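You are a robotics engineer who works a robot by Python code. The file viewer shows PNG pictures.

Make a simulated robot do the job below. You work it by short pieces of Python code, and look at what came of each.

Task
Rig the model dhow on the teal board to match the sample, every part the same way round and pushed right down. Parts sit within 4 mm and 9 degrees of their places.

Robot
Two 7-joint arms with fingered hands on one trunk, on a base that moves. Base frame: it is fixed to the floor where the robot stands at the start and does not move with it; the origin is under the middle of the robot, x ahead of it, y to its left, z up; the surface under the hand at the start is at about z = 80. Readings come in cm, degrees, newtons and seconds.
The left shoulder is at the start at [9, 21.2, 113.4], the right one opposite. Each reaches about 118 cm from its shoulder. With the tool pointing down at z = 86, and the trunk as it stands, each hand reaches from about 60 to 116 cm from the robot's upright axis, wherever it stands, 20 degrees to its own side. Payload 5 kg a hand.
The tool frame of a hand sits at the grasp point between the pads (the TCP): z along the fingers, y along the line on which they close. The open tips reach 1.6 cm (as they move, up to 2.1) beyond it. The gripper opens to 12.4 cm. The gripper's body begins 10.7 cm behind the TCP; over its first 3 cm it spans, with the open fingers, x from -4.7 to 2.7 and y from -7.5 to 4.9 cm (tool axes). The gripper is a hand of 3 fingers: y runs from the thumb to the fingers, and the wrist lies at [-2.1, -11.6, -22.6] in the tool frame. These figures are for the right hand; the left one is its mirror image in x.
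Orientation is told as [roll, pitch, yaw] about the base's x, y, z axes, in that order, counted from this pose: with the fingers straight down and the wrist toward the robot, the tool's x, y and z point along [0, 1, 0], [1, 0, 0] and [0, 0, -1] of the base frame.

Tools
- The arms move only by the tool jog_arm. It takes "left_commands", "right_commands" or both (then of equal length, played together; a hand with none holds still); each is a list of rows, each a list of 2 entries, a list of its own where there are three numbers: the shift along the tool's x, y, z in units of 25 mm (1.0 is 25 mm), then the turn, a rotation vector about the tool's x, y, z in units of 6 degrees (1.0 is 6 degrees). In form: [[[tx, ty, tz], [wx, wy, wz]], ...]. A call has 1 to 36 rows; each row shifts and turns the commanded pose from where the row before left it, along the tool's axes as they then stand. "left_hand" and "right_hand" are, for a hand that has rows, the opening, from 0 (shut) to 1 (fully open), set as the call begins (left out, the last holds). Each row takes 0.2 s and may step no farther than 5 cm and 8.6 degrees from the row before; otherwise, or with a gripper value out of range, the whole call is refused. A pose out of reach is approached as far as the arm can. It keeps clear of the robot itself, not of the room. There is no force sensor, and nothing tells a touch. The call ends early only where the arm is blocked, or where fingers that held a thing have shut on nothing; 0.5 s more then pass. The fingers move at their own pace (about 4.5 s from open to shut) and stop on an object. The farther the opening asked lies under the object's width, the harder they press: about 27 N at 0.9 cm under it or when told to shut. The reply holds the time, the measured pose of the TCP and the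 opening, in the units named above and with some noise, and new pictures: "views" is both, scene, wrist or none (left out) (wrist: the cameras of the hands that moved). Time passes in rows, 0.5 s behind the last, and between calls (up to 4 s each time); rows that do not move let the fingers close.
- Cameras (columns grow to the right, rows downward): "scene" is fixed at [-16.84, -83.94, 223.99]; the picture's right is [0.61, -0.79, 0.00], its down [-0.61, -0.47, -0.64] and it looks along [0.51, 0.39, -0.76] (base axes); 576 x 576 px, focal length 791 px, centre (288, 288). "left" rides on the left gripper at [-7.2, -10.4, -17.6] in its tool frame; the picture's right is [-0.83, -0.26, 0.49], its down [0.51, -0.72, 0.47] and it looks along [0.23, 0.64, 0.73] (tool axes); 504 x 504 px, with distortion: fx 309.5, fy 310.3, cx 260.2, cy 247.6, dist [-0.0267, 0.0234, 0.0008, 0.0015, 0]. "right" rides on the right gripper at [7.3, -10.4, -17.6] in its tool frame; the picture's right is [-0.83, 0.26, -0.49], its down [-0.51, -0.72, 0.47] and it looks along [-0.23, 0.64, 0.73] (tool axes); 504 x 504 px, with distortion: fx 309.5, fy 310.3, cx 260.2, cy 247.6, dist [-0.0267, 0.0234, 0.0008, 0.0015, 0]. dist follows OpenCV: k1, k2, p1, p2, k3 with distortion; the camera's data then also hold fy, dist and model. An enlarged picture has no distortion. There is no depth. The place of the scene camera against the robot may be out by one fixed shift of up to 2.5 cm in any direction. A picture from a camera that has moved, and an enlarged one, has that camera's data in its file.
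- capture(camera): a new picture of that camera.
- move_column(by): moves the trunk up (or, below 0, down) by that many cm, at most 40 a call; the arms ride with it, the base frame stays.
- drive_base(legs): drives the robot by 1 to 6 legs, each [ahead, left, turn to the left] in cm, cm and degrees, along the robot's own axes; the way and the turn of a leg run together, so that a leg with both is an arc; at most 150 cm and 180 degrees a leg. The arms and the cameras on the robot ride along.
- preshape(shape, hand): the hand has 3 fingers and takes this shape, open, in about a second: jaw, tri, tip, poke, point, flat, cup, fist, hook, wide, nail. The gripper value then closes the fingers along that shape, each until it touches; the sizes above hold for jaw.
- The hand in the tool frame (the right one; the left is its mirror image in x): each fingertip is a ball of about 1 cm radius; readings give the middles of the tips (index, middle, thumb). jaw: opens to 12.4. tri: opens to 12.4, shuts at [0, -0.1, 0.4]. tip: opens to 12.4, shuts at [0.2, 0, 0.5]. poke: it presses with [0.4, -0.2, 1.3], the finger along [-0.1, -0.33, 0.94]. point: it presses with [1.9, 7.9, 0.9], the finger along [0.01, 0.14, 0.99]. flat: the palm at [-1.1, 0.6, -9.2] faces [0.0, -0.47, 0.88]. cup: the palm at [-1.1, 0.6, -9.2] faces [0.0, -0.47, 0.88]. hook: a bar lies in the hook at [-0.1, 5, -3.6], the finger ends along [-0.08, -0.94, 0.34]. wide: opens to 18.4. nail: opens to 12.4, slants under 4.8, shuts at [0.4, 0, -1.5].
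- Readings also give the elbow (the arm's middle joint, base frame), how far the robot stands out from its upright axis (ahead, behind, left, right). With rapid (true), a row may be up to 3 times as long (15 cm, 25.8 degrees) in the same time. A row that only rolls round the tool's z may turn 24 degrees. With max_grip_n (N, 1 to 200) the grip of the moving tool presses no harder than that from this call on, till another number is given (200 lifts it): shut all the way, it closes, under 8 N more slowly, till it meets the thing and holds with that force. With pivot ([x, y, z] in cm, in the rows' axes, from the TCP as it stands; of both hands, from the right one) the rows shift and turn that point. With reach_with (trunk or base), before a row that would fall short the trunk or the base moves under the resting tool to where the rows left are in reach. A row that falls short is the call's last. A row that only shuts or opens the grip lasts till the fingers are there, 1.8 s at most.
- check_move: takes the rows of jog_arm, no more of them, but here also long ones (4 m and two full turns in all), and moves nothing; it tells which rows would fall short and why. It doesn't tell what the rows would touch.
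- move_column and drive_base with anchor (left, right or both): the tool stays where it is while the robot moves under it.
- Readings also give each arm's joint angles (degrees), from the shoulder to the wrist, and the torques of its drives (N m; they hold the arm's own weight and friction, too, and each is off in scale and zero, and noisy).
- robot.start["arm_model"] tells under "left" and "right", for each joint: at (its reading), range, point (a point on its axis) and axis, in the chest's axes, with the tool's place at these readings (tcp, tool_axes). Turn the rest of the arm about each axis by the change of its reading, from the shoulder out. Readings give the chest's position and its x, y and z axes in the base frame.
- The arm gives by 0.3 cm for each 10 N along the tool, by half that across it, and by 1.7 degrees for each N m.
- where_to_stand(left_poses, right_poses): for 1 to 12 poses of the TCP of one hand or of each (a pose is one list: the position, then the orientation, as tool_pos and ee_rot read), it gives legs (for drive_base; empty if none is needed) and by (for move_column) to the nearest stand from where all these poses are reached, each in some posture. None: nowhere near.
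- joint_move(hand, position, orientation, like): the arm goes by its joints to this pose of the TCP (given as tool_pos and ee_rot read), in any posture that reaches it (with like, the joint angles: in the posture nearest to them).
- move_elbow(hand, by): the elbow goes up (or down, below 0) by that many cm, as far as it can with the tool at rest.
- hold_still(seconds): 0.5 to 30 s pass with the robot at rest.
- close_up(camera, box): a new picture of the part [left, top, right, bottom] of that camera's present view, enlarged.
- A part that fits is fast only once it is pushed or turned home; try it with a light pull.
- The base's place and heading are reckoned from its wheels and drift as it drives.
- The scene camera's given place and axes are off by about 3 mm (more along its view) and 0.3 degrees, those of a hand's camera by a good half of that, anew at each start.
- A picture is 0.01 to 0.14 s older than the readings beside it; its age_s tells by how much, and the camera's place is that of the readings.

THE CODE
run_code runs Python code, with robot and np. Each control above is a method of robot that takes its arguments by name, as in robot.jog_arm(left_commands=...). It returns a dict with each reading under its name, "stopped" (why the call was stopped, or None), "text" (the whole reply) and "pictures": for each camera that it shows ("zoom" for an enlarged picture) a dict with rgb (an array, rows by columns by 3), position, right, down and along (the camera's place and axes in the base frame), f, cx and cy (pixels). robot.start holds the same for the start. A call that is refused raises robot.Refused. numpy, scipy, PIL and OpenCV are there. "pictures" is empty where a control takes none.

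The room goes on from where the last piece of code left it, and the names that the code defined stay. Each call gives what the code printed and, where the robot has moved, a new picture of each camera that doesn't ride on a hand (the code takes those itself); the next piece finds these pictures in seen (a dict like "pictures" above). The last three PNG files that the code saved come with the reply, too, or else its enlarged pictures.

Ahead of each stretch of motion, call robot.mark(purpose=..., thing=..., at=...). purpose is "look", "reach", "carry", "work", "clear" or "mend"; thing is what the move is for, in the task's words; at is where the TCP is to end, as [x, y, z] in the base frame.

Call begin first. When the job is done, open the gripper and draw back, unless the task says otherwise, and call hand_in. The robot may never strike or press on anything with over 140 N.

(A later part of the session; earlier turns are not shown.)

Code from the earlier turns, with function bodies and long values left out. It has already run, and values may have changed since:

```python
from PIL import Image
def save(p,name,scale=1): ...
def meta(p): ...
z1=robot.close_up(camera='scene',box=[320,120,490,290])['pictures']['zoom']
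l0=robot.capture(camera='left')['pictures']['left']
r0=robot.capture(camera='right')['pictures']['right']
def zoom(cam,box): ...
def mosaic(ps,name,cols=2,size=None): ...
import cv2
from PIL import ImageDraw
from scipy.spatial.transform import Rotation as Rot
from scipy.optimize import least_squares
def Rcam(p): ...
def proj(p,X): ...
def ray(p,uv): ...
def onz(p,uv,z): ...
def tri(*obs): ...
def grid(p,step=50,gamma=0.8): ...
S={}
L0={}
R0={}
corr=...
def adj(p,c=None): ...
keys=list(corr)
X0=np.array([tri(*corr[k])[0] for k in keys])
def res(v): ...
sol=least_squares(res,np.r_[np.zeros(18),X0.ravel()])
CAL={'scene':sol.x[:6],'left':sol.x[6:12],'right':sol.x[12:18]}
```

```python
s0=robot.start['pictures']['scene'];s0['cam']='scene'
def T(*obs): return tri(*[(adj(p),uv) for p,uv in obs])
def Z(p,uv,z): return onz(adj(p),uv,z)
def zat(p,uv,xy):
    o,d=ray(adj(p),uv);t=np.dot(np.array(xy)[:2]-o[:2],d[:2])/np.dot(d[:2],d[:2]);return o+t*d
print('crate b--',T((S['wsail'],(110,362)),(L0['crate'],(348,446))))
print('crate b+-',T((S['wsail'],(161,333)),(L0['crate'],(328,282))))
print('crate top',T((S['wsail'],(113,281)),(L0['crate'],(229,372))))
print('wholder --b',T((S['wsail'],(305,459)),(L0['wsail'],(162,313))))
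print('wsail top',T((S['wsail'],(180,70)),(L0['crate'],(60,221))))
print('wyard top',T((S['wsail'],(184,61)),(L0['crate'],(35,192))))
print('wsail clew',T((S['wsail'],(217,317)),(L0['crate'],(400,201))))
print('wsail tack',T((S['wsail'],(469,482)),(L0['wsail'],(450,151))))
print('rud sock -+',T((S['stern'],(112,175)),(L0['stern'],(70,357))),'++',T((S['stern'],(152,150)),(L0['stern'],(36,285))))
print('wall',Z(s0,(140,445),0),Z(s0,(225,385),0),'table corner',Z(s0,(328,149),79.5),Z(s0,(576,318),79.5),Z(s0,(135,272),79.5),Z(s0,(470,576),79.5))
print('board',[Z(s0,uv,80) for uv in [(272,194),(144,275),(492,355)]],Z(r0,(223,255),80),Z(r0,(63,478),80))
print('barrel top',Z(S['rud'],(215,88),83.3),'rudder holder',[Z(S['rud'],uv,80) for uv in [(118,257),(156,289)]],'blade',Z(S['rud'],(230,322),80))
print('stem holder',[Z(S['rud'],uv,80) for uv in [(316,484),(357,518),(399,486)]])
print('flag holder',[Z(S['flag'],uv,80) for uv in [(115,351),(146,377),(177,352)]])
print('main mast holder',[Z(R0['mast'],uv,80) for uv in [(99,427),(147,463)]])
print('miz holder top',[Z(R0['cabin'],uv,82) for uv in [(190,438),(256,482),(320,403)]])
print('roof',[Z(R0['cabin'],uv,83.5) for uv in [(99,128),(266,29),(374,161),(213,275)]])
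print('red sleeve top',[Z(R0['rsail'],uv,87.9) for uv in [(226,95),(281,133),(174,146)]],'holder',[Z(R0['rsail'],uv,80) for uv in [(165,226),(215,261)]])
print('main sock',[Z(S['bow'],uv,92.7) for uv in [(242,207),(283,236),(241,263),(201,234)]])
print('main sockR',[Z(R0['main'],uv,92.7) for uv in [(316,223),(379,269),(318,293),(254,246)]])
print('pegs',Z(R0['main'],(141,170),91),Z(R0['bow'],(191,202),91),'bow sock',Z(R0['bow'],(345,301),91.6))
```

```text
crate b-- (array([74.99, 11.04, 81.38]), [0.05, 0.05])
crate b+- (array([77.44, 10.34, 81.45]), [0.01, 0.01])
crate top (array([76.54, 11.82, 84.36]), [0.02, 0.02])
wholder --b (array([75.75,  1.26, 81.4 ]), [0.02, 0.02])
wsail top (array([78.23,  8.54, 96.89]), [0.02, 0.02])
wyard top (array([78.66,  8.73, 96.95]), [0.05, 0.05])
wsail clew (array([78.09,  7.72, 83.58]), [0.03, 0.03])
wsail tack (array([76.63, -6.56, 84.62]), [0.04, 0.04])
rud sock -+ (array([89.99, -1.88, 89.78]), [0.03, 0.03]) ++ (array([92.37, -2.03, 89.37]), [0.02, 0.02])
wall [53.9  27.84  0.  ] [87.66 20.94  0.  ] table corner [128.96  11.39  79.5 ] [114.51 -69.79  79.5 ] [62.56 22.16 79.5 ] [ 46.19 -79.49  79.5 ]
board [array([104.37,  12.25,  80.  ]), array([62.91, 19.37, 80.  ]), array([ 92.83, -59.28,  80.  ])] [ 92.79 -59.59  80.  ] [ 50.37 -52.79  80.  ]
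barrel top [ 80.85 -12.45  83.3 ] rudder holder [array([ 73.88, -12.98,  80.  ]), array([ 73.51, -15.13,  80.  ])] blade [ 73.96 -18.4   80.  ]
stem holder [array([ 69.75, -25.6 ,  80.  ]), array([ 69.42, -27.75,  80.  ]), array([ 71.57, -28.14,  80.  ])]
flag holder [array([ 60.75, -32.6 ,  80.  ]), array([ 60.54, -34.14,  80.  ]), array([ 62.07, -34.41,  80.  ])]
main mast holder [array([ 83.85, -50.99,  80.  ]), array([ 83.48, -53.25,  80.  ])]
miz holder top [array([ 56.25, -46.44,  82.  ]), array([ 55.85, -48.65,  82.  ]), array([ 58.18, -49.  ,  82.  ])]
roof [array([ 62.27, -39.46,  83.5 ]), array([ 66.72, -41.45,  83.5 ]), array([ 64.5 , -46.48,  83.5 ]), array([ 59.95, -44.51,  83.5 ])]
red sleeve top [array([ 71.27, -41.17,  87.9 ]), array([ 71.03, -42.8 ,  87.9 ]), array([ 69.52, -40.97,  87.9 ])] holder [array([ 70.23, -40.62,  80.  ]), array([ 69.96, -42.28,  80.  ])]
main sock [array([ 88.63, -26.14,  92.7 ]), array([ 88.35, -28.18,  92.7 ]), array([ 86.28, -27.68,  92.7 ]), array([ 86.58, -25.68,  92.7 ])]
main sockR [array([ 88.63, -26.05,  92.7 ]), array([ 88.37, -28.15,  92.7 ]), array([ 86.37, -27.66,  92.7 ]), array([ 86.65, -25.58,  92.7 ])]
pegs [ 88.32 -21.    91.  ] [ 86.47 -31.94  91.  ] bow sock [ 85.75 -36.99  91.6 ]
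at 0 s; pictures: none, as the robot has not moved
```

```python
from scipy.ndimage import map_coordinates,gaussian_filter1d
from scipy.spatial import ConvexHull
def Rz(a): return Rot.from_euler('z',a,degrees=True).as_matrix()
def rect(hx,hy,z,cx=0,cy=0): return np.array([[cx+hx,cy+hy,z],[cx+hx,cy-hy,z],[cx-hx,cy-hy,z],[cx-hx,cy+hy,z]],float)
def loop(r): return [(r[i],r[(i+1)%len(r)]) for i in range(len(r))]
class Mdl:
    def __init__(s): s.E=[];s.V=[]
    def prism(s,*rings,skip=()):
        for k,r in enumerate(rings):
            if k not in skip: s.E+=loop(r)
        for a,b in zip(rings[:-1],rings[1:]): s.E+=list(zip(a,b))
        s.V.append(np.vstack(rings));return s
    def box(s,hx,hy,z0,z1,cx=0,cy=0,skip=()): return s.prism(rect(hx,hy,z0,cx,cy),rect(hx,hy,z1,cx,cy),skip=skip)
    def lines(s,r): s.E+=loop(r);return s
    def occ(s,v): s.V.append(np.array(v,float));return s
    def tf(s,R,t):
        m=Mdl();m.E=list(np.array(s.E)@R.T+t) if len(s.E) else [];m.V=[v@R.T+t for v in s.V];return m
    def __add__(s,o):
        m=Mdl();m.E=list(s.E)+list(o.E);m.V=s.V+o.V;return m
def visible(m,o,X):
    vis=np.ones(len(X),bool)
    for v in m.V:
        eq=ConvexHull(v).equations;n=eq[:,:3];d=eq[:,3]+0.01
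        D=o-X;a=X@n.T+d;b=D@n.T
        with np.errstate(divide='ignore',invalid='ignore'): t=-a/b
        lo=np.where(b<0,t,-np.inf).max(1);hi=np.where(b>0,t,np.inf).min(1)
        vis&=~((np.maximum(lo,0)<np.minimum(hi,1)))
    return vis
def segs(m,q,seglen=26):
    E=np.array(m.E);out=[]
    A=proj(q,E[:,0]);B=proj(q,E[:,1]);H,W=q['rgb'].shape[:2]
    I=[];T0=[];T1=[]
    for i in range(len(E)):
        L=np.linalg.norm(B[i]-A[i])
        if L<9 or L>3000: continue
        n=int(min(6,max(1,round(L/seglen))));ts=np.linspace(.08,.92,n+1)
        I+=[i]*n;T0+=list(ts[:-1]);T1+=list(ts[1:])
    if not I: return []
    I=np.array(I);T0=np.array(T0)[:,None];T1=np.array(T1)[:,None]
    X0=E[I,0]*(1-T0)+E[I,1]*T0;X1=E[I,0]*(1-T1)+E[I,1]*T1
    ok=visible(m,q['position'],X0)&visible(m,q['position'],X1);a=proj(q,X0);b=proj(q,X1)
    for k in np.where(ok)[0]:
        if min(a[k].min(),b[k].min())<5 or max(a[k][0],b[k][0])>W-5 or max(a[k][1],b[k][1])>H-5: continue
        if 'mask' in q and any(cv2.pointPolygonTest(np.array(pl,np.float32),tuple(map(float,pt)),False)>=0 for pl in q['mask'] for pt in (a[k],b[k])): continue
        out.append((I[k],(T0[k,0]+T1[k,0])/2,a[k],b[k]))
    return out
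def measure(q,a,b,r):
    d=(b-a)/np.linalg.norm(b-a);n=np.array([-d[1],d[0]])
    s=np.arange(-r-4,r+4.01,.5);t=np.linspace(0,1,14)
    G=a[None,None]+t[:,None,None]*(b-a)+s[None,:,None]*n-0.5
    im=cv2.remap(q['rgb'],G[...,0].astype(np.float32),G[...,1].astype(np.float32),cv2.INTER_LINEAR,borderMode=cv2.BORDER_REPLICATE).astype(float)
    pr=(16*np.sqrt(im)).mean(0);g=np.linalg.norm(gaussian_filter1d(pr,2,axis=0,order=1),axis=1)*2
    sc=np.sqrt(g)*np.exp(-.5*(s/(r*.7))**2);pk=np.r_[False,(g[1:-1]>=g[:-2])&(g[1:-1]>=g[2:]),False]&(abs(s)<=r)&(g>1.2)
    if not pk.any(): return None
    k=np.argmax(sc*pk);den=g[k-1]-2*g[k]+g[k+1];off=.25*(g[k-1]-g[k+1])/den if den<0 else 0
    return (a+b)/2+n*(s[k]+off),n,min(1,g[k]/5)
P={};PR={}
def par(**kw):
    for k,(v,sg) in kw.items(): P[k]=float(v);PR[k]=(float(v),sg)
for c in CAL:
    for i in range(6):
        par(**{f'{c}{i}':(0,[1.5,.25][i>2] if c=='scene' else .15)});P[f'{c}{i}']=CAL[c][i]
def camv(p,P): 
    c=np.array([P[f"{p['cam']}{i}"] for i in range(6)])
    if 'shot' in p: c=c+np.array([P[f"{p['shot']}_{i}"] for i in range(6)])
    return c
def A(p,PP=None): return adj(p,camv(p,P if PP is None else PP))
class Track(dict):
    def __init__(s,d): dict.__init__(s,d);s.used=set()
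    def __getitem__(s,k): s.used.add(k);return dict.__getitem__(s,k)
MOD={}
def fit(obs,radii=(10,6,4,3),cams=False,only=None,fixed=(),sig=1.0,verbose=True,pts=()):
    deps=[]
    for nm,p in obs:
        t=Track(P);MOD[nm](t)
        if cams: camv(p,t)
        deps.append(t.used)
    for fn,p,uv in pts:
        t=Track(P);fn(t)
        if cams: camv(p,t)
        deps.append(t.used)
    names=sorted(set().union(*deps)-set(fixed))
    if only is not None: names=[n for n in names if n in only]
    for r in radii:
        Ms=[]
        for nm,p in obs:
            q=A(p);m=MOD[nm](P);L=[]
            for i,t,a,b in segs(m,q):
                z=measure(q,a,b,r)
                if z is not None: L.append((i,t,*z[0],*z[1],z[2]))
            Ms.append(np.array(L).reshape(-1,7))
        def one(k,PP):
            if k>=len(obs):
                fn,p,uv=pts[k-len(obs)];return (proj(A(p,PP),fn(PP))[0]-uv)/1.5
            nm,p=obs[k];M=Ms[k]
            if not len(M): return np.zeros(0)
            E=np.array(MOD[nm](PP).E)[M[:,0].astype(int)];X=E[:,0]*(1-M[:,1:2])+E[:,1]*M[:,1:2]
            return ((proj(A(p,PP),X)-M[:,2:4])*M[:,4:6]).sum(1)*M[:,6]/sig
        K=len(obs)+len(pts)
        for it in range(4):
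            rs=[one(k,P) for k in range(K)];off=np.cumsum([0]+[len(x) for x in rs]);r0_=np.concatenate(rs)
            J=np.zeros((len(r0_),len(names)))
            for j,n in enumerate(names):
                PP=dict(P);PP[n]+=1e-3
                for k in range(K):
                    if n in deps[k]: J[off[k]:off[k+1],j]=(one(k,PP)-rs[k])/1e-3
            w=1/(1+(r0_/max(1.0,r/4))**2);w[off[len(obs)]:]=1
            pw=np.array([1/PR[n][1]**2 for n in names]);pd=np.array([P[n]-PR[n][0] for n in names])
            Hs=J.T@(J*w[:,None])+np.diag(pw);dx=-np.linalg.solve(Hs,J.T@(w*r0_)+pw*pd)
            for n,d in zip(names,dx): P[n]+=d
    sd=np.sqrt(np.diag(np.linalg.inv(Hs)))
    for c in CAL: CAL[c]=np.array([P[f'{c}{i}'] for i in range(6)])
    if verbose: print('n',len(r0_),'med',round(float(np.median(abs(r0_))),2),' '.join(f'{n}={P[n]:.2f}({s:.2f})' for n,s in zip(names,sd) if not n.startswith('sh')))
def over(p,names,gamma=.7,scale=1,col=(255,0,255)):
    q=A(p);a=(255*(p['rgb']/255.)**gamma).astype(np.uint8)
    im=Image.fromarray(a).resize((int(a.shape[1]*scale),int(a.shape[0]*scale)),Image.BICUBIC);d=ImageDraw.Draw(im)
    for nm in names:
        m=MOD[nm](P) if isinstance(nm,str) else nm
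        for e0,e1 in m.E:
            L=np.linalg.norm(np.diff(proj(q,[e0,e1]),axis=0))*scale
            if not L<4000: continue
            t=np.linspace(0,1,int(L/3)+2)[:,None];X=e0*(1-t)+e1*t
            X=X[visible(m,q['position'],X)]
            if len(X):
                for u,v in proj(q,X)*scale: d.point((int(u),int(v)),fill=col)
    return im
# hull: local y runs to the stern, origin at the main mast's socket
par(hx=(87.5,1),hy=(-26.9,1),ha=(-9,3),deck=(89.35,.5),zb=(81.3,.5),
    so=(1.1,.2),si=(.65,.2),sH=(3.3,.5),y_miz=(11.65,.5),y_pl=(18.2,.5),plx=(1.8,.2),ply=(2.15,.2),plh=(1.0,.3),ch=(.2,.05),chh=(.25,.1),
    y_bar=(5.9,.5),y_cr=(-5.1,.5),pg=(.5,.1),pgh=(1.4,.3),y_st=(-10.2,.5),stH=(2.2,.4),y_ru=(24.3,.5),ruH=(0.0,.4),ruB=(-2.2,.5),ro=(1.05,.2),ri=(.6,.2))
def hull(P): return Rz(P['ha']),np.array([P['hx'],P['hy'],P['deck']])
def sock(o,i,z0,z1,y): return Mdl().box(o,o,z0,z1,0,y).lines(rect(i,i,z1,0,y))
def peg(hx,hy,h,y,P): return Mdl().prism(rect(hx,hy,0,0,y),rect(hx,hy,h,0,y),rect(hx-P['ch'],hy-P['ch'],h+P['chh'],0,y))
MOD['main']=lambda P:sock(P['so'],P['si'],0,P['sH'],0).tf(*hull(P))
MOD['miz']=lambda P:sock(P['so'],P['si'],0,P['sH'],P['y_miz']).tf(*hull(P))
MOD['stsock']=lambda P:sock(P['so'],P['si'],0,P['stH'],P['y_st']).tf(*hull(P))
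MOD['rusock']=lambda P:sock(P['ro'],P['ri'],P['ruB'],P['ruH'],P['y_ru']).occ(np.vstack([rect(3.1,3,z,0,P['y_ru']-P['ro']-3) for z in (0,-3)])).tf(*hull(P))
MOD['plinth']=lambda P:peg(P['plx'],P['ply'],P['plh'],P['y_pl'],P).tf(*hull(P))
MOD['bpeg']=lambda P:peg(P['pg'],P['pg'],P['pgh'],P['y_bar'],P).tf(*hull(P))
MOD['cpeg']=lambda P:peg(P['pg'],P['pg'],P['pgh'],P['y_cr'],P).tf(*hull(P))
HN=['main','miz','stsock','rusock','plinth','bpeg','cpeg']
OBS=[('miz',S['stern']),('plinth',S['stern']),('rusock',S['stern']),('bpeg',S['stern']),('main',S['bow']),('plinth',L0['stern']),('rusock',L0['stern']),('miz',L0['miz']),('main',R0['main']),('bpeg',R0['main']),('cpeg',R0['bow']),('stsock',R0['bow'])]
fit(OBS,radii=(12,8,6));fit(OBS,cams=True,radii=(6,4,3))
mosaic([over(p,HN) for p in [S['stern'],S['bow'],L0['stern'],L0['miz'],R0['main'],R0['bow']]],'a.png',cols=3)
```

```text
n 305 med 0.52 ch=0.11(0.01) chh=0.21(0.02) deck=89.39(0.02) ha=-9.12(0.04) hx=87.21(0.02) hy=-27.08(0.01) pg=0.51(0.01) pgh=1.57(0.02) plh=1.05(0.02) plx=1.82(0.01) ply=2.16(0.01) ri=0.68(0.01) ro=1.09(0.01) ruB=-2.30(0.05) ruH=0.05(0.03) sH=3.56(0.02) si=0.68(0.00) so=1.09(0.00) stH=2.33(0.03) y_bar=6.02(0.01) y_cr=-5.04(0.01) y_miz=11.98(0.02) y_pl=18.40(0.02) y_ru=24.50(0.02) y_st=-10.07(0.01)
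n 293 med 0.25 ch=0.15(0.01) chh=0.24(0.02) deck=89.38(0.20) ha=-9.22(0.12) hx=87.16(0.16) hy=-27.21(0.13) left0=-0.00(0.14) left1=0.00(0.13) left2=-0.09(0.13) left3=0.02(0.13) left4=-0.08(0.13) left5=0.12(0.11) pg=0.51(0.01) pgh=1.60(0.03) plh=0.98(0.02) plx=1.85(0.01) ply=2.16(0.01) ri=0.69(0.01) right0=-0.06(0.13) right1=-0.03(0.13) right2=0.09(0.13) right3=0.01(0.13) right4=-0.02(0.11) right5=-0.05(0.10) ro=1.10(0.01) ruB=-2.35(0.06) ruH=-0.01(0.03) sH=3.61(0.03) scene0=1.22(0.58) scene1=0.34(0.59) scene2=-1.40(0.70) scene3=-0.17(0.18) scene4=-0.10(0.18) scene5=-0.12(0.14) si=0.68(0.01) so=1.09(0.01) stH=2.41(0.03) y_bar=6.01(0.03) y_cr=-5.02(0.02) y_miz=12.08(0.05) y_pl=18.50(0.08) y_ru=24.61(0.11) y_st=-10.05(0.04)
at 0 s; pictures: a.png
```

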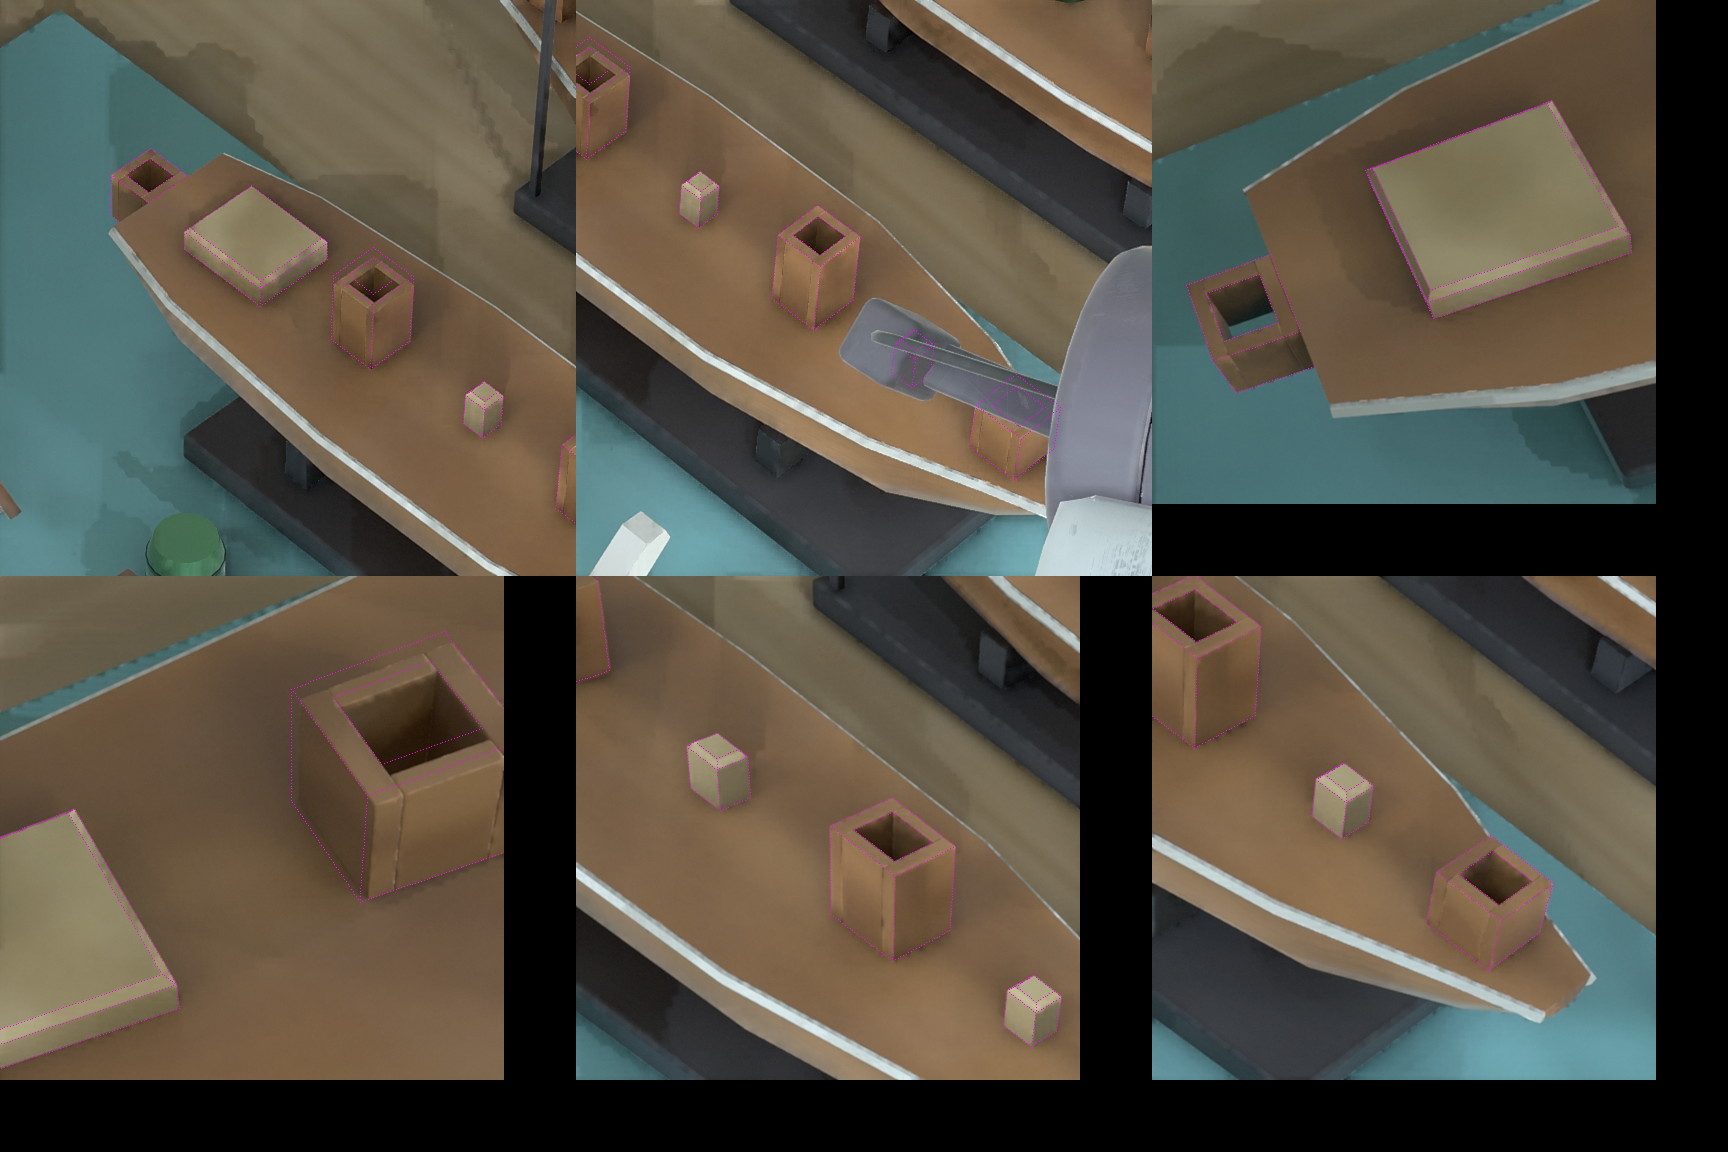

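```python
par(mH=(3.0,.3))
MOD['miz']=lambda P:sock(P['so'],P['si'],0,P['mH'],P['y_miz']).tf(*hull(P))
zb=81.35
print('barrel top',Z(S['rud'],(215,88),84.7),'rudder holder',[Z(S['rud'],uv,zb) for uv in [(118,257),(156,289)]],'blade',Z(S['rud'],(230,322),zb))
print('stem holder',[Z(S['rud'],uv,zb) for uv in [(316,484),(357,518),(399,486)]])
print('flag holder',[Z(S['flag'],uv,zb) for uv in [(115,351),(146,377),(177,352)]])
print('main mast holder',[Z(R0['mast'],uv,zb) for uv in [(99,427),(147,463)]])
print('miz holder top',[Z(R0['cabin'],uv,zb+2) for uv in [(190,438),(256,482),(320,403)]])
print('roof',[Z(R0['cabin'],uv,84.8) for uv in [(99,128),(266,29),(374,161),(213,275)]])
print('red holder',[Z(R0['rsail'],uv,zb) for uv in [(165,226),(215,261)]])
c=Z(S['rud'],(156,289),zb);print('rud holder top',zat(S['rud'],(156,205),c))
c=Z(S['rud'],(357,518),zb);print('stem holder top',zat(S['rud'],(356,481),c))
c=Z(S['flag'],(146,377),zb);print('flag',zat(S['flag'],(146,360),c),zat(S['flag'],(147,314),c))
c=Z(R0['mast'],(147,463),zb);print('mast holder',zat(R0['mast'],(165,437),c));cc=c+Rz(-9)@[1.1,1.1,0];print(cc,zat(R0['mast'],(390,46),cc),zat(R0['mast'],(203,357),cc+Rz(-9)@[-.8,-.8,0]),zat(R0['mast'],(162,424),cc+Rz(-9)@[-.8,-.8,0]))
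Zs={k:zoom('scene',[cx-h,cy-h,cx+h,cy+h]) for k,(cx,cy,h) in dict(rud=(288,298,26),stem=(324,332,26),flag=(321,382,20),s_rud=(468,264,22)).items()}
mosaic([grid(p,gamma=.65) for p in Zs.values()],'a.png')
Zr={k:zoom('right',[cx-h,cy-h,cx+h,cy+h]) for k,(cx,cy,h) in dict(mastfoot=(183,258,22),masttop=(222,203,20),miz=(62,396,24),s_rud=(197,163,24)).items()}
mosaic([grid(p,gamma=.65) for p in Zr.values()],'b.png')
```

```text
barrel top [ 79.8  -13.26  84.7 ] rudder holder [array([ 72.94, -13.76,  81.35]), array([ 72.58, -15.89,  81.35])] blade [ 73.02 -19.12  81.35]
stem holder [array([ 68.85, -26.27,  81.35]), array([ 68.52, -28.4 ,  81.35]), array([ 70.65, -28.78,  81.35])]
flag holder [array([ 59.93, -33.23,  81.35]), array([ 59.71, -34.75,  81.35]), array([ 61.23, -35.01,  81.35])]
main mast holder [array([ 83.08, -51.03,  81.35]), array([ 82.72, -53.22,  81.35])]
miz holder top [array([ 56.21, -46.59,  83.35]), array([ 55.82, -48.74,  83.35]), array([ 58.09, -49.08,  83.35])]
roof [array([ 62.07, -39.8 ,  84.8 ]), array([ 66.39, -41.74,  84.8 ]), array([ 64.23, -46.63,  84.8 ]), array([ 59.81, -44.71,  84.8 ])]
red holder [array([ 69.82, -40.93,  81.35]), array([ 69.56, -42.54,  81.35])]
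rud holder top [ 72.59 -15.91  86.45]
stem holder top [ 68.46 -28.32  83.66]
flag [ 59.7  -34.72  82.45] [ 59.67 -34.69  85.39]
mast holder [ 82.72 -53.19  83.63]
[ 83.98 -52.31  81.35] [ 84.   -52.01 104.91] [ 83.09 -52.67  88.85] [ 83.07 -52.86  83.74]
at 0 s; pictures: a.png, b.png
```

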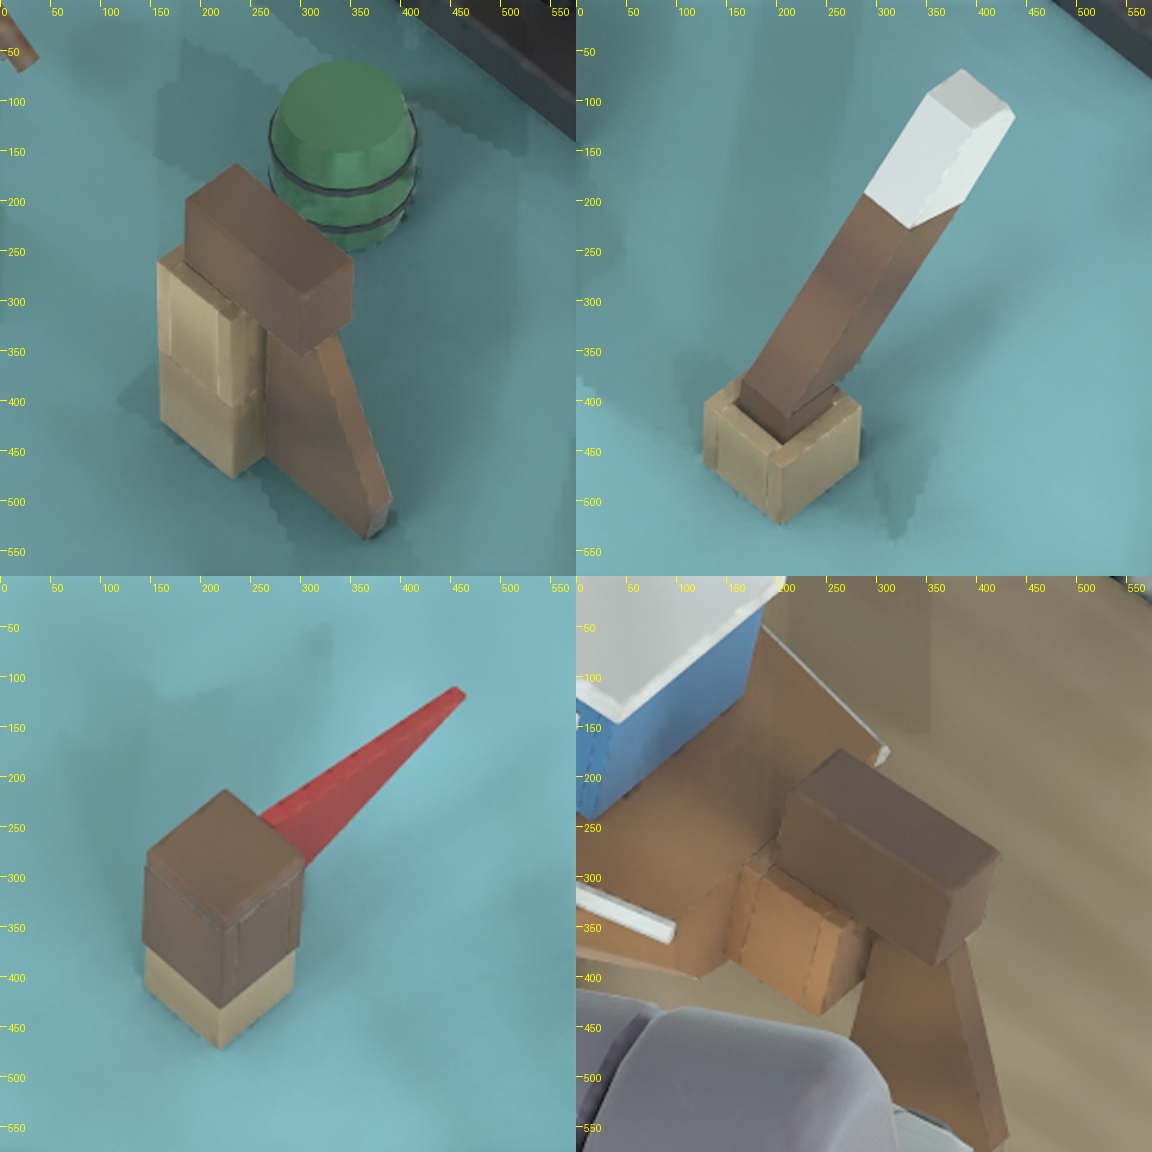

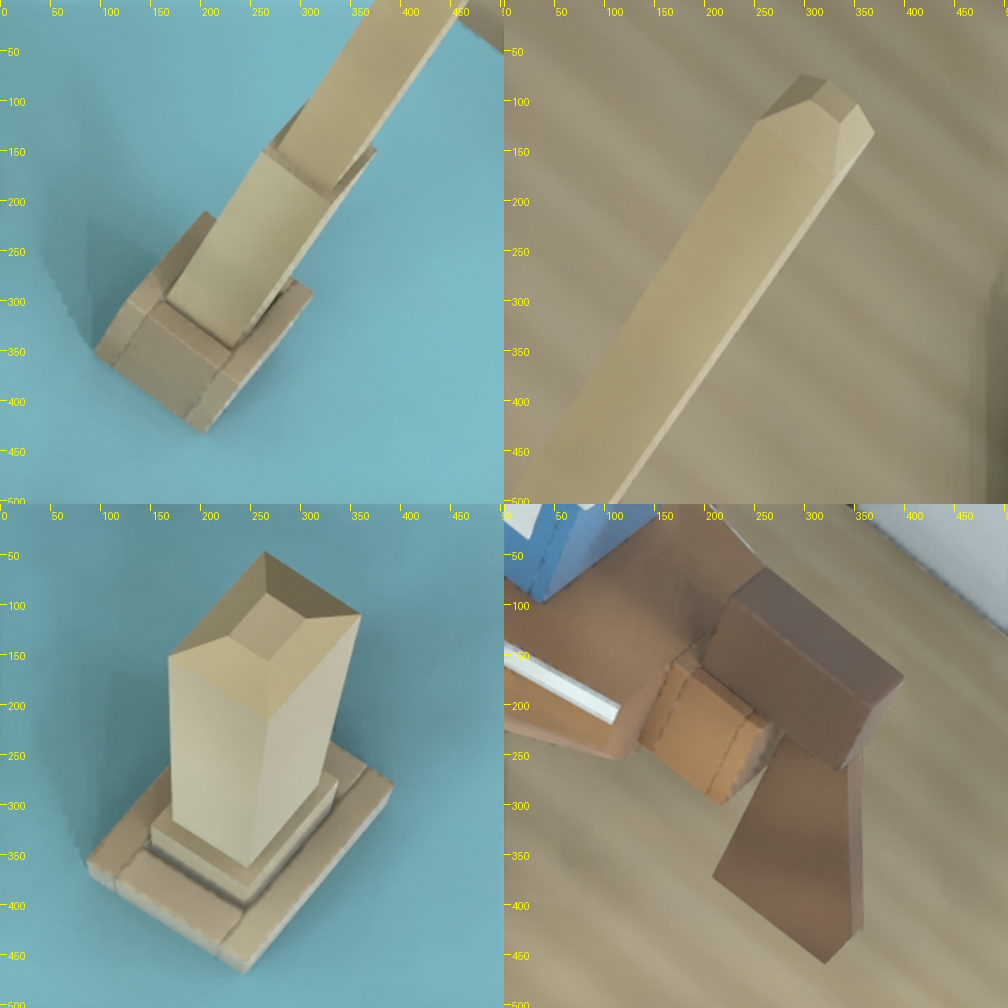

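```python
par(ml=(.6,.05),mu=(.45,.05),mt=(.2,.05),mtl=(.6,.3),M_s=(7.4,.5),M_t=(23.5,1),m_s=(4.6,1),m_t=(17.5,1),
    sl=(.84,.05),sli=(.54,.05),W_h=(4.6,.3),Rr_h=(4.6,.5),
    rw=(.7,.1),ry0=(-.7,.2),ry1=(3.0,.3),rh=(2.0,.3),
    st_h=(3.0,.3),st_a=(27,4),st_l=(8.4,.5),st_w=(.6,.05),st_cw=(.68,.05),st_cl=(2.2,.4),
    fh=(2.9,.3),fw=(.84,.05),crx=(1.3,.1),cry=(1.5,.2),crh=(2.9,.2),
    rfx=(2.4,.2),rfy=(2.7,.2),cbh=(3.4,.3),rft=(.4,.1),cbx=(2.2,.2),cby=(2.5,.2),br=(1.25,.2),bh=(3.4,.3),bR=(1.5,.1))
G={}
def mast(P,s,t): return Mdl().box(P['ml'],P['ml'],0,s).prism(rect(P['mu'],P['mu'],s),rect(P['mu'],P['mu'],t-P['mtl']),rect(P['mt'],P['mt'],t))
G['M']=lambda P:mast(P,P['M_s'],P['M_t']);G['m']=lambda P:mast(P,P['m_s'],P['m_t'])
G['W']=lambda P:sock(P['sl'],P['sli'],0,P['W_h'],0);G['R']=lambda P:sock(P['sl'],P['sli'],0,P['Rr_h'],0)
G['ru']=lambda P:Mdl().box(P['rw'],(P['ry1']-P['ry0'])/2,0,P['rh'],0,(P['ry1']+P['ry0'])/2)
def gstem(P):
    Rx=Rot.from_euler('x',P['st_a'],degrees=True).as_matrix();w=P['st_w'];l=P['st_l']
    return Mdl().box(w,w,0,P['st_h'])+Mdl().box(w,w,0,l-P['st_cl'],skip=(0,1)).box(P['st_cw'],P['st_cw'],l-P['st_cl'],l).tf(Rx,[0,0,P['st_h']+P['st_dz']])
par(st_dz=(0,.4))
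G['st']=gstem
G['fl']=lambda P:Mdl().box(P['fw'],P['fw'],0,P['fh'])
G['cr']=lambda P:Mdl().box(P['crx'],P['cry'],0,P['crh'])
G['cb']=lambda P:Mdl().box(P['cbx'],P['cby'],0,P['cbh']-P['rft'],skip=(1,)).box(P['rfx'],P['rfy'],P['cbh']-P['rft'],P['cbh'])
def ring(r,z,n=16): a=np.arange(n)*2*np.pi/n;return np.c_[r*np.cos(a),r*np.sin(a),np.full(n,z)]
G['ba']=lambda P:Mdl().lines(ring(P['br'],P['bh'])).lines(ring(P['br'],0)).occ(np.vstack([ring(P['br'],0),ring(1.5,P['bh']*.3),ring(1.5,P['bh']*.7),ring(P['br'],P['bh'])]))
def pose(P,n): return Rot.from_euler('xyz',[P[n+'_r'],P[n+'_p'],0],degrees=True).as_matrix()@Rz(P[n+'_a']),np.array([P[n+'_x'],P[n+'_y'],P[n+'_z']+P['zb']])
def loose(n,x,y,z,a,zs,hold=None):
    k='l'+n;par(**{k+'_x':(x,1),k+'_y':(y,1),k+'_z':(z,zs),k+'_a':(a,8),k+'_r':(0,.3),k+'_p':(0,.3)})
    if hold: par(**{k+'_ho':(hold[0],.05),k+'_hh':(hold[1],.3),k+'_hx':(0,.05),k+'_hy':(0,.05)})
    def f(P):
        R,t=pose(P,k);m=G[n](P).tf(R,t)
        if hold: m=m+Mdl().box(P[k+'_ho'],P[k+'_ho'],0,P[k+'_hh'] if n in('M','m','st') else P[k+'_z']).tf(Rz(P[k+'_a']),[t[0]+P[k+'_hx'],t[1]+P[k+'_hy'],P['zb']])
        return m
    MOD[k]=f
loose('M',83.95,-52.3,0,-9,.02,(1.1,2.3));loose('m',57.15,-47.85,0,-9,.02,(1.1,2.3))
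loose('W',76.62,1.9,1.9,-8,.3,(.8,2));loose('R',70.5,-41.85,1.9,171,.5,(.8,2))
loose('ru',73.85,-15.0,5.1,171,.3,(1.1,5.1));loose('st',69.75,-27.55,0,-9,.02,(1.1,2.3));loose('fl',60.58,-34.12,1.1,-99,.3,(.8,1.1))
loose('cr',76.6,11.95,0,-15,.02);loose('cb',63.1,-43.2,0,-24,.02);loose('ba',79.8,-13.26,0,0,.02)
# the sample
par(sx=(109.3,2),sy=(-19.3,2),sa=(171,3),sdeck=(87.9,1))
def shull(P): return Rz(P['sa']),np.array([P['sx'],P['sy'],P['sdeck']])
SLOT=dict(M=lambda P:[0,0,0],m=lambda P:[0,P['y_miz'],0],W=lambda P:[0,0,P['M_s']],R=lambda P:[0,P['y_miz'],P['m_s']],ru=lambda P:[0,P['y_ru'],P['ruH']],st=lambda P:[0,P['y_st'],0],
 fl=lambda P:[0,0,P['fl_z']],cr=lambda P:[0,P['y_cr'],0],cb=lambda P:[0,P['y_pl'],0],ba=lambda P:[0,P['y_bar'],0])
par(fl_z=(21,1))
I3=np.eye(3)
def inslot(n,P): return G[n](P).tf(I3,np.array(SLOT[n](P),float))
MOD['sM']=lambda P:(sock(P['so'],P['si'],0,P['sH'],0)+inslot('M',P)+inslot('fl',P)).tf(*shull(P))
MOD['sm']=lambda P:(sock(P['so'],P['si'],0,P['mH'],P['y_miz'])+inslot('m',P)+inslot('R',P)).tf(*shull(P))
MOD['sst']=lambda P:(sock(P['so'],P['si'],0,P['stH'],P['y_st'])+inslot('st',P)).tf(*shull(P))
MOD['sru']=lambda P:(sock(P['ro'],P['ri'],P['ruB'],P['ruH'],P['y_ru'])+inslot('ru',P)).tf(*shull(P))
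for n in ['cr','cb','ba']: MOD['s'+n]=(lambda n:lambda P:inslot(n,P).tf(*shull(P)))(n)
def sp(f): return lambda P:shull(P)[0]@np.array(f(P),float)+shull(P)[1]
pts=[(sp(lambda P:[1.1,1.1,0]),S['s_bow'],(381,470)),(sp(lambda P:[1.1,1.1,0]),R0['s_bow'],(402,418)),(sp(lambda P:[1.1,-1.1,0]),L0['s_bow'],(474,215)),
 (sp(lambda P:[1.1,13.1,0]),S['s_miz'],(221,383)),(sp(lambda P:[1.1,13.1,0]),R0['s_miz'],(199,419)),(sp(lambda P:[1.1,-11.1,0]),L0['s_bow'],(197,353)),
 (sp(lambda P:[0,12,P['m_t']]),S['s_miz'],(276,27)),(sp(lambda P:[0,12,P['m_t']]),R0['s_miz'],(294,24))]
z1['cam']='scene';pts.append((sp(lambda P:[0,0,P['fl_z']+2.9]),z1,(405/1.6,79/1.6)))
fit([],pts=pts,radii=(3,))
LN=['l'+n for n in G];SN=['sM','sm','sst','sru','scr','scb','sba']
mosaic([over(p,LN) for p in [S['wsail'],S['rud'],S['flag'],R0['mast'],R0['rsail'],R0['cabin']]],'a.png',cols=3)
mosaic([over(p,SN) for p in [S['s_bow'],S['s_main'],S['s_miz'],S['s_stern'],L0['s_bow'],R0['s_miz']]],'b.png',cols=3)
```

```text
n 18 med 0.72 fl_z=20.93(0.13) m_t=17.53(0.06) sa=171.73(0.21) sdeck=87.84(0.06) sx=109.87(0.06) sy=-19.18(0.02)
at 0 s; pictures: a.png, b.png
```

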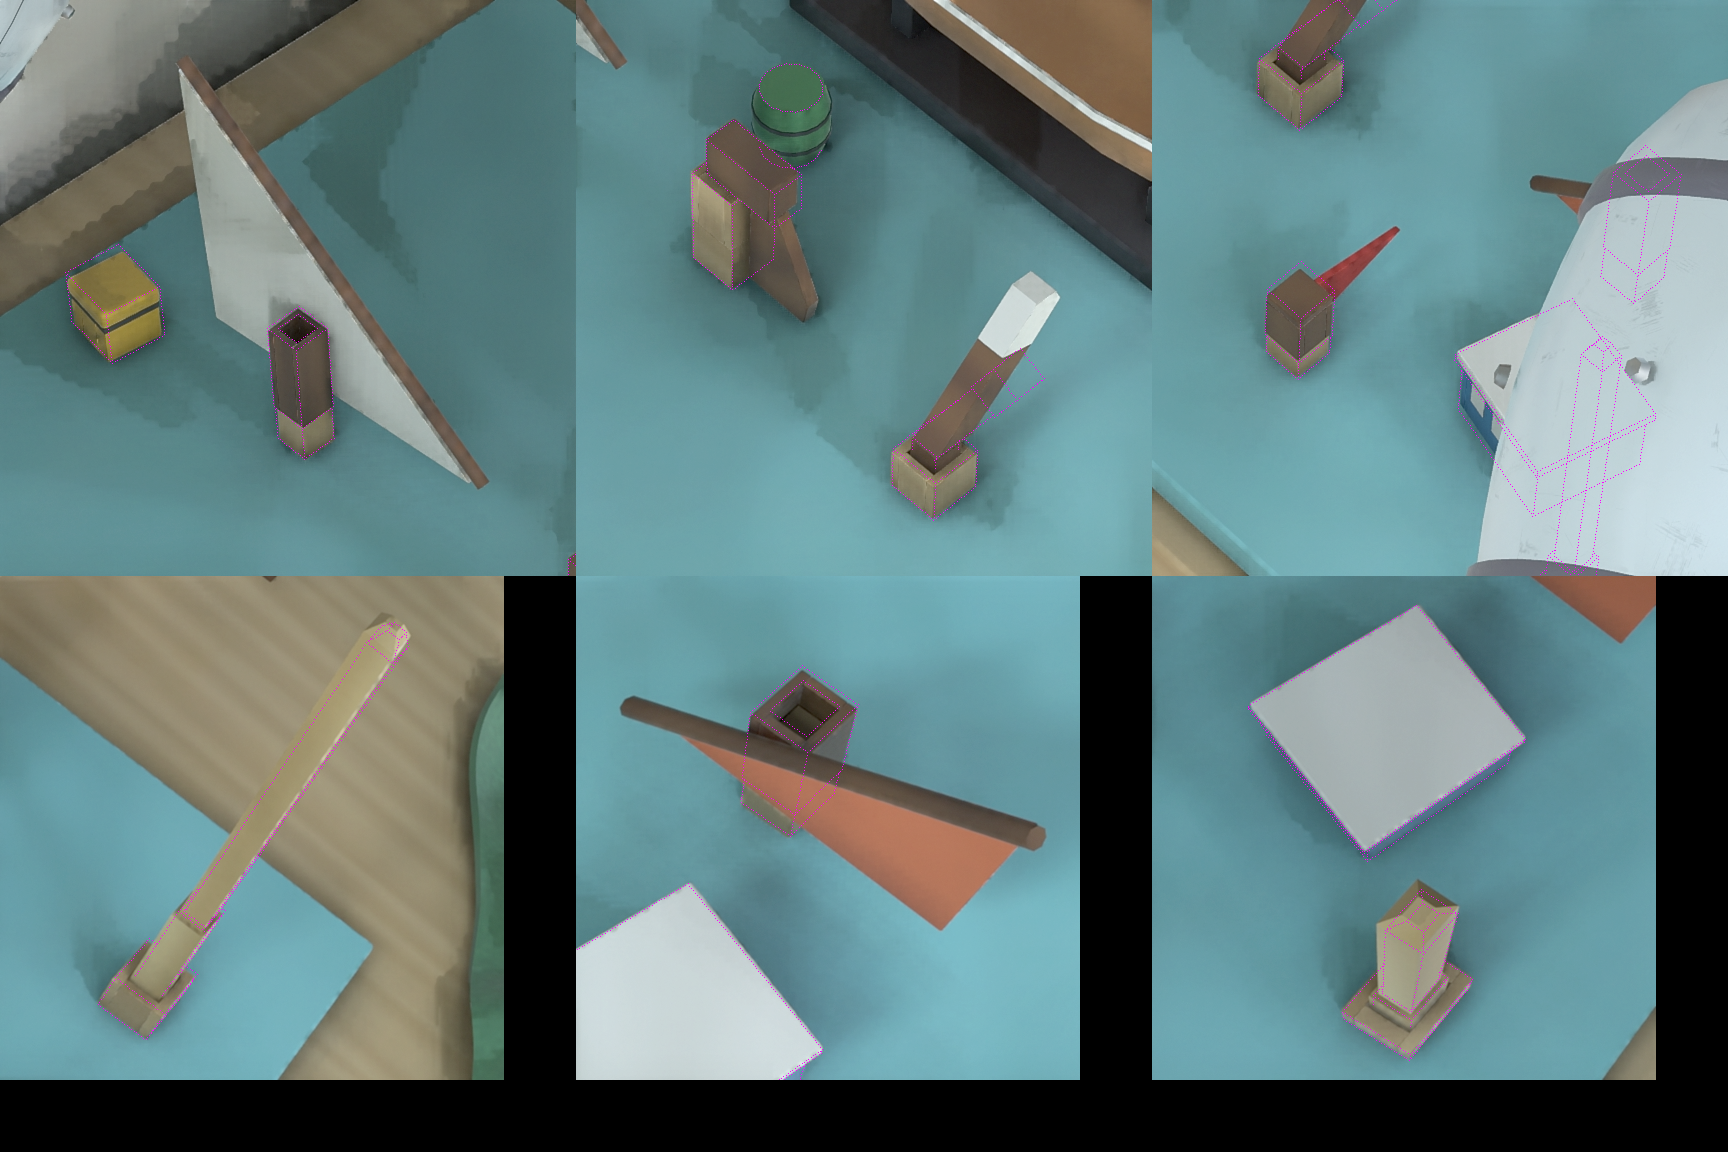

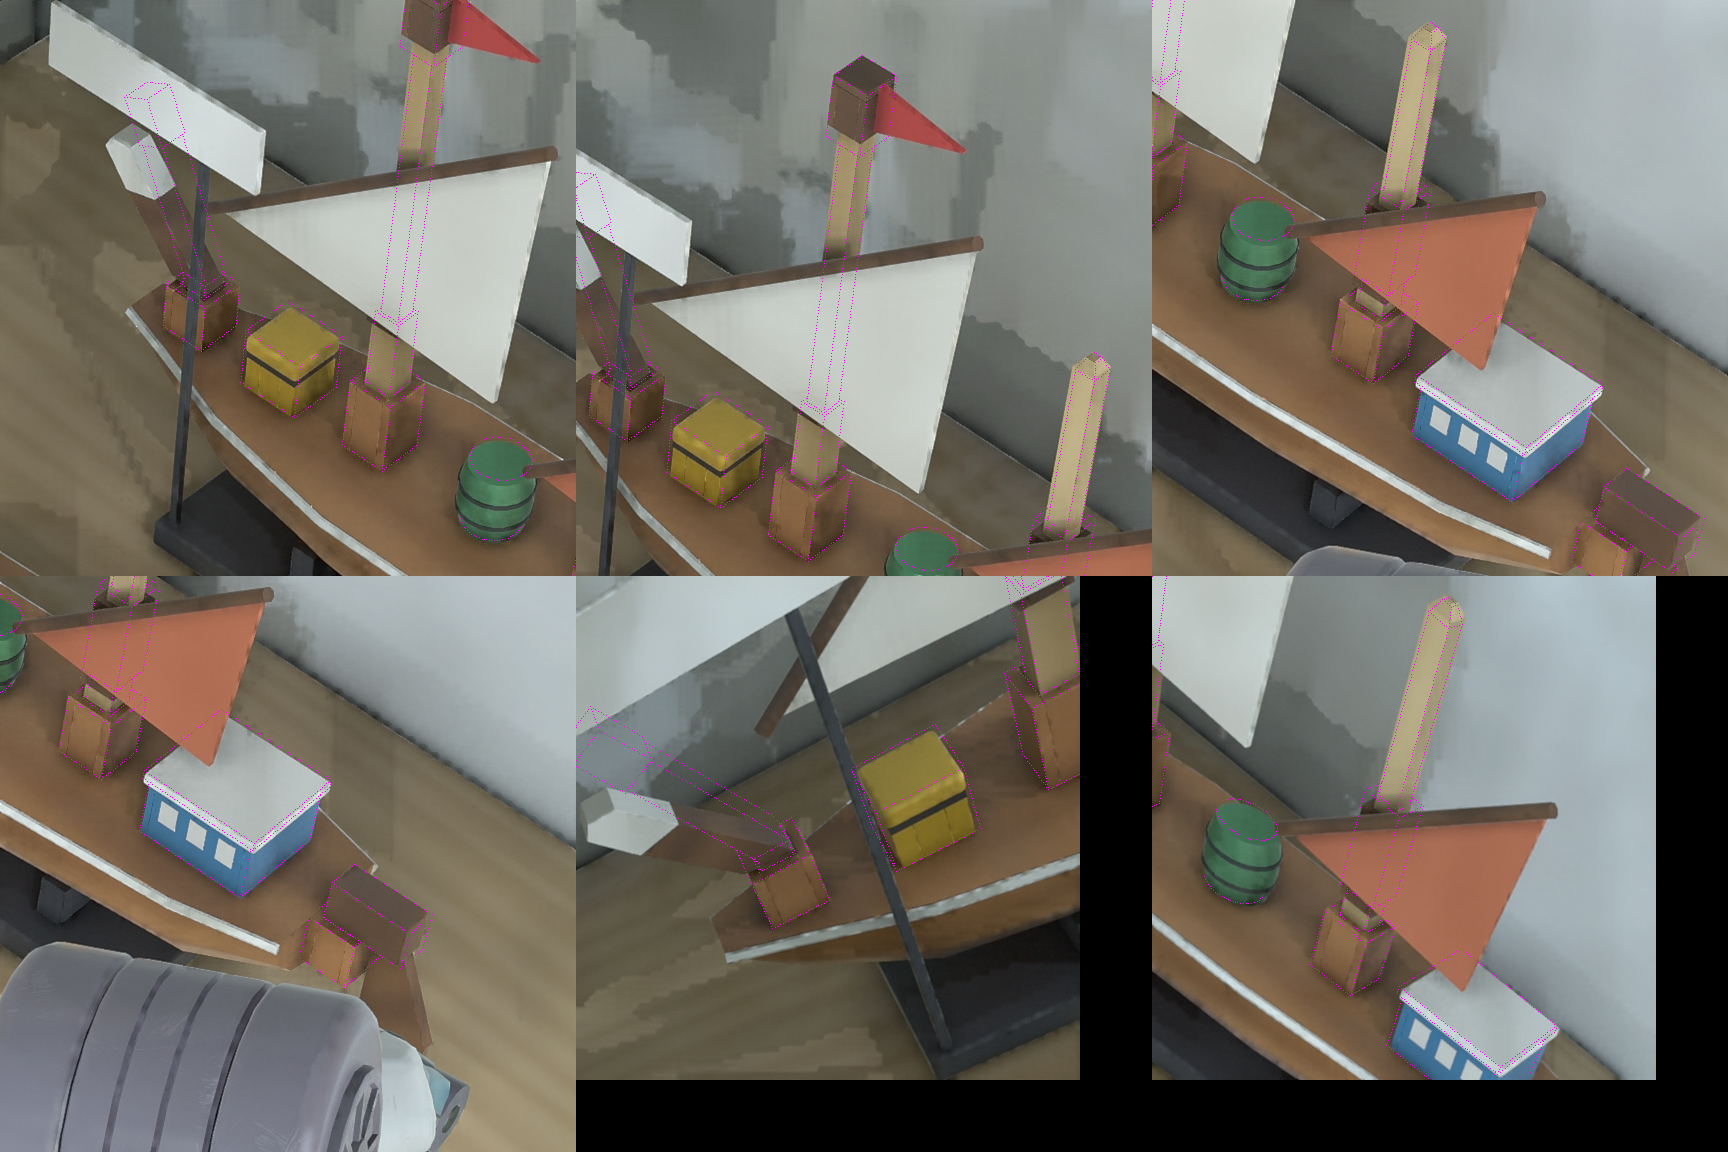

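```python
def setp(**kw):
    for k,v in kw.items(): P[k]=float(v);PR[k]=(float(v),PR[k][1])
def onplane(p,uv,X,n):
    o,d=ray(A(p),uv);return o+d*np.dot(X-o,n)/np.dot(d,n)
Rs,ts=shull(P)
def sloc(p,uv,x): return Rs.T@(onplane(p,uv,ts+Rs[:,0]*x,Rs[:,0])-ts)
print('stem top',sloc(S['s_bow'],(128,136),0),sloc(L0['s_bow'],(22,233),0),Rs.T@(T((S['s_bow'],(128,136)),(L0['s_bow'],(22,233)))[0]-ts))
Rw,tw=pose(P,'lW')
for nm,a,b in [('top',(S['wsail'],(180,70)),(L0['crate'],(60,221))),('ytop',(S['wsail'],(184,61)),(L0['crate'],(35,192))),('clew',(S['wsail'],(217,317)),(L0['crate'],(400,201))),('tack',(S['wsail'],(469,482)),(L0['wsail'],(450,151))),('ylow',(S['wsail'],(483,485)),(L0['wsail'],(470,127)))]:
    print(nm,Rw.T@(T(a,b)[0]-tw))
print('sample white',[sloc(S['s_main'],uv,1.15) for uv in [(78,305),(342,493),(400,252)]],[sloc(S['s_main'],uv,1.15) for uv in [(403,243)]])
print('sample red',[sloc(S['s_miz'],uv,1.15) for uv in [(157,239),(330,369),(382,207)]],[sloc(S['s_miz'],uv,1.15) for uv in [(388,199),(136,232)]])
Rr,tr_=pose(P,'lR')
print('loose red',[Rr.T@(onplane(R0['rsail'],uv,tr_+Rr[:,0]*1.15,Rr[:,0])-tr_) for uv in [(104,160),(366,355),(442,270),(461,262),(49,130)]])
```

```text
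stem top [ -0.   -14.73   7.56] [  0.   -14.56   7.69] [  0.23 -14.53   7.84]
top [ 0.66  6.87 13.54]
ytop [ 1.06  7.12 13.6 ]
clew [0.62 5.99 0.26]
tack [ 1.15 -8.41  1.32]
ylow [ 1.45 -8.98  1.38]
sample white [array([ 1.15, -8.14,  8.1 ]), array([1.15, 5.96, 7.21]), array([ 1.15,  6.88, 20.16])] [array([ 1.15,  6.95, 20.64])]
sample red [array([1.15, 9.07, 5.21]), array([ 1.15, 17.87,  4.36]), array([ 1.15, 18.58, 13.56])] [array([ 1.15, 18.76, 14.09]), array([1.15, 8.05, 4.88])]
loose red [array([ 1.15, -2.5 ,  0.99]), array([ 1.15,  5.81, -0.03]), array([1.15, 6.62, 8.51]), array([1.15, 6.93, 9.63]), array([ 1.15, -4.17,  0.45])]
at 0 s; pictures: none, as the robot has not moved
```

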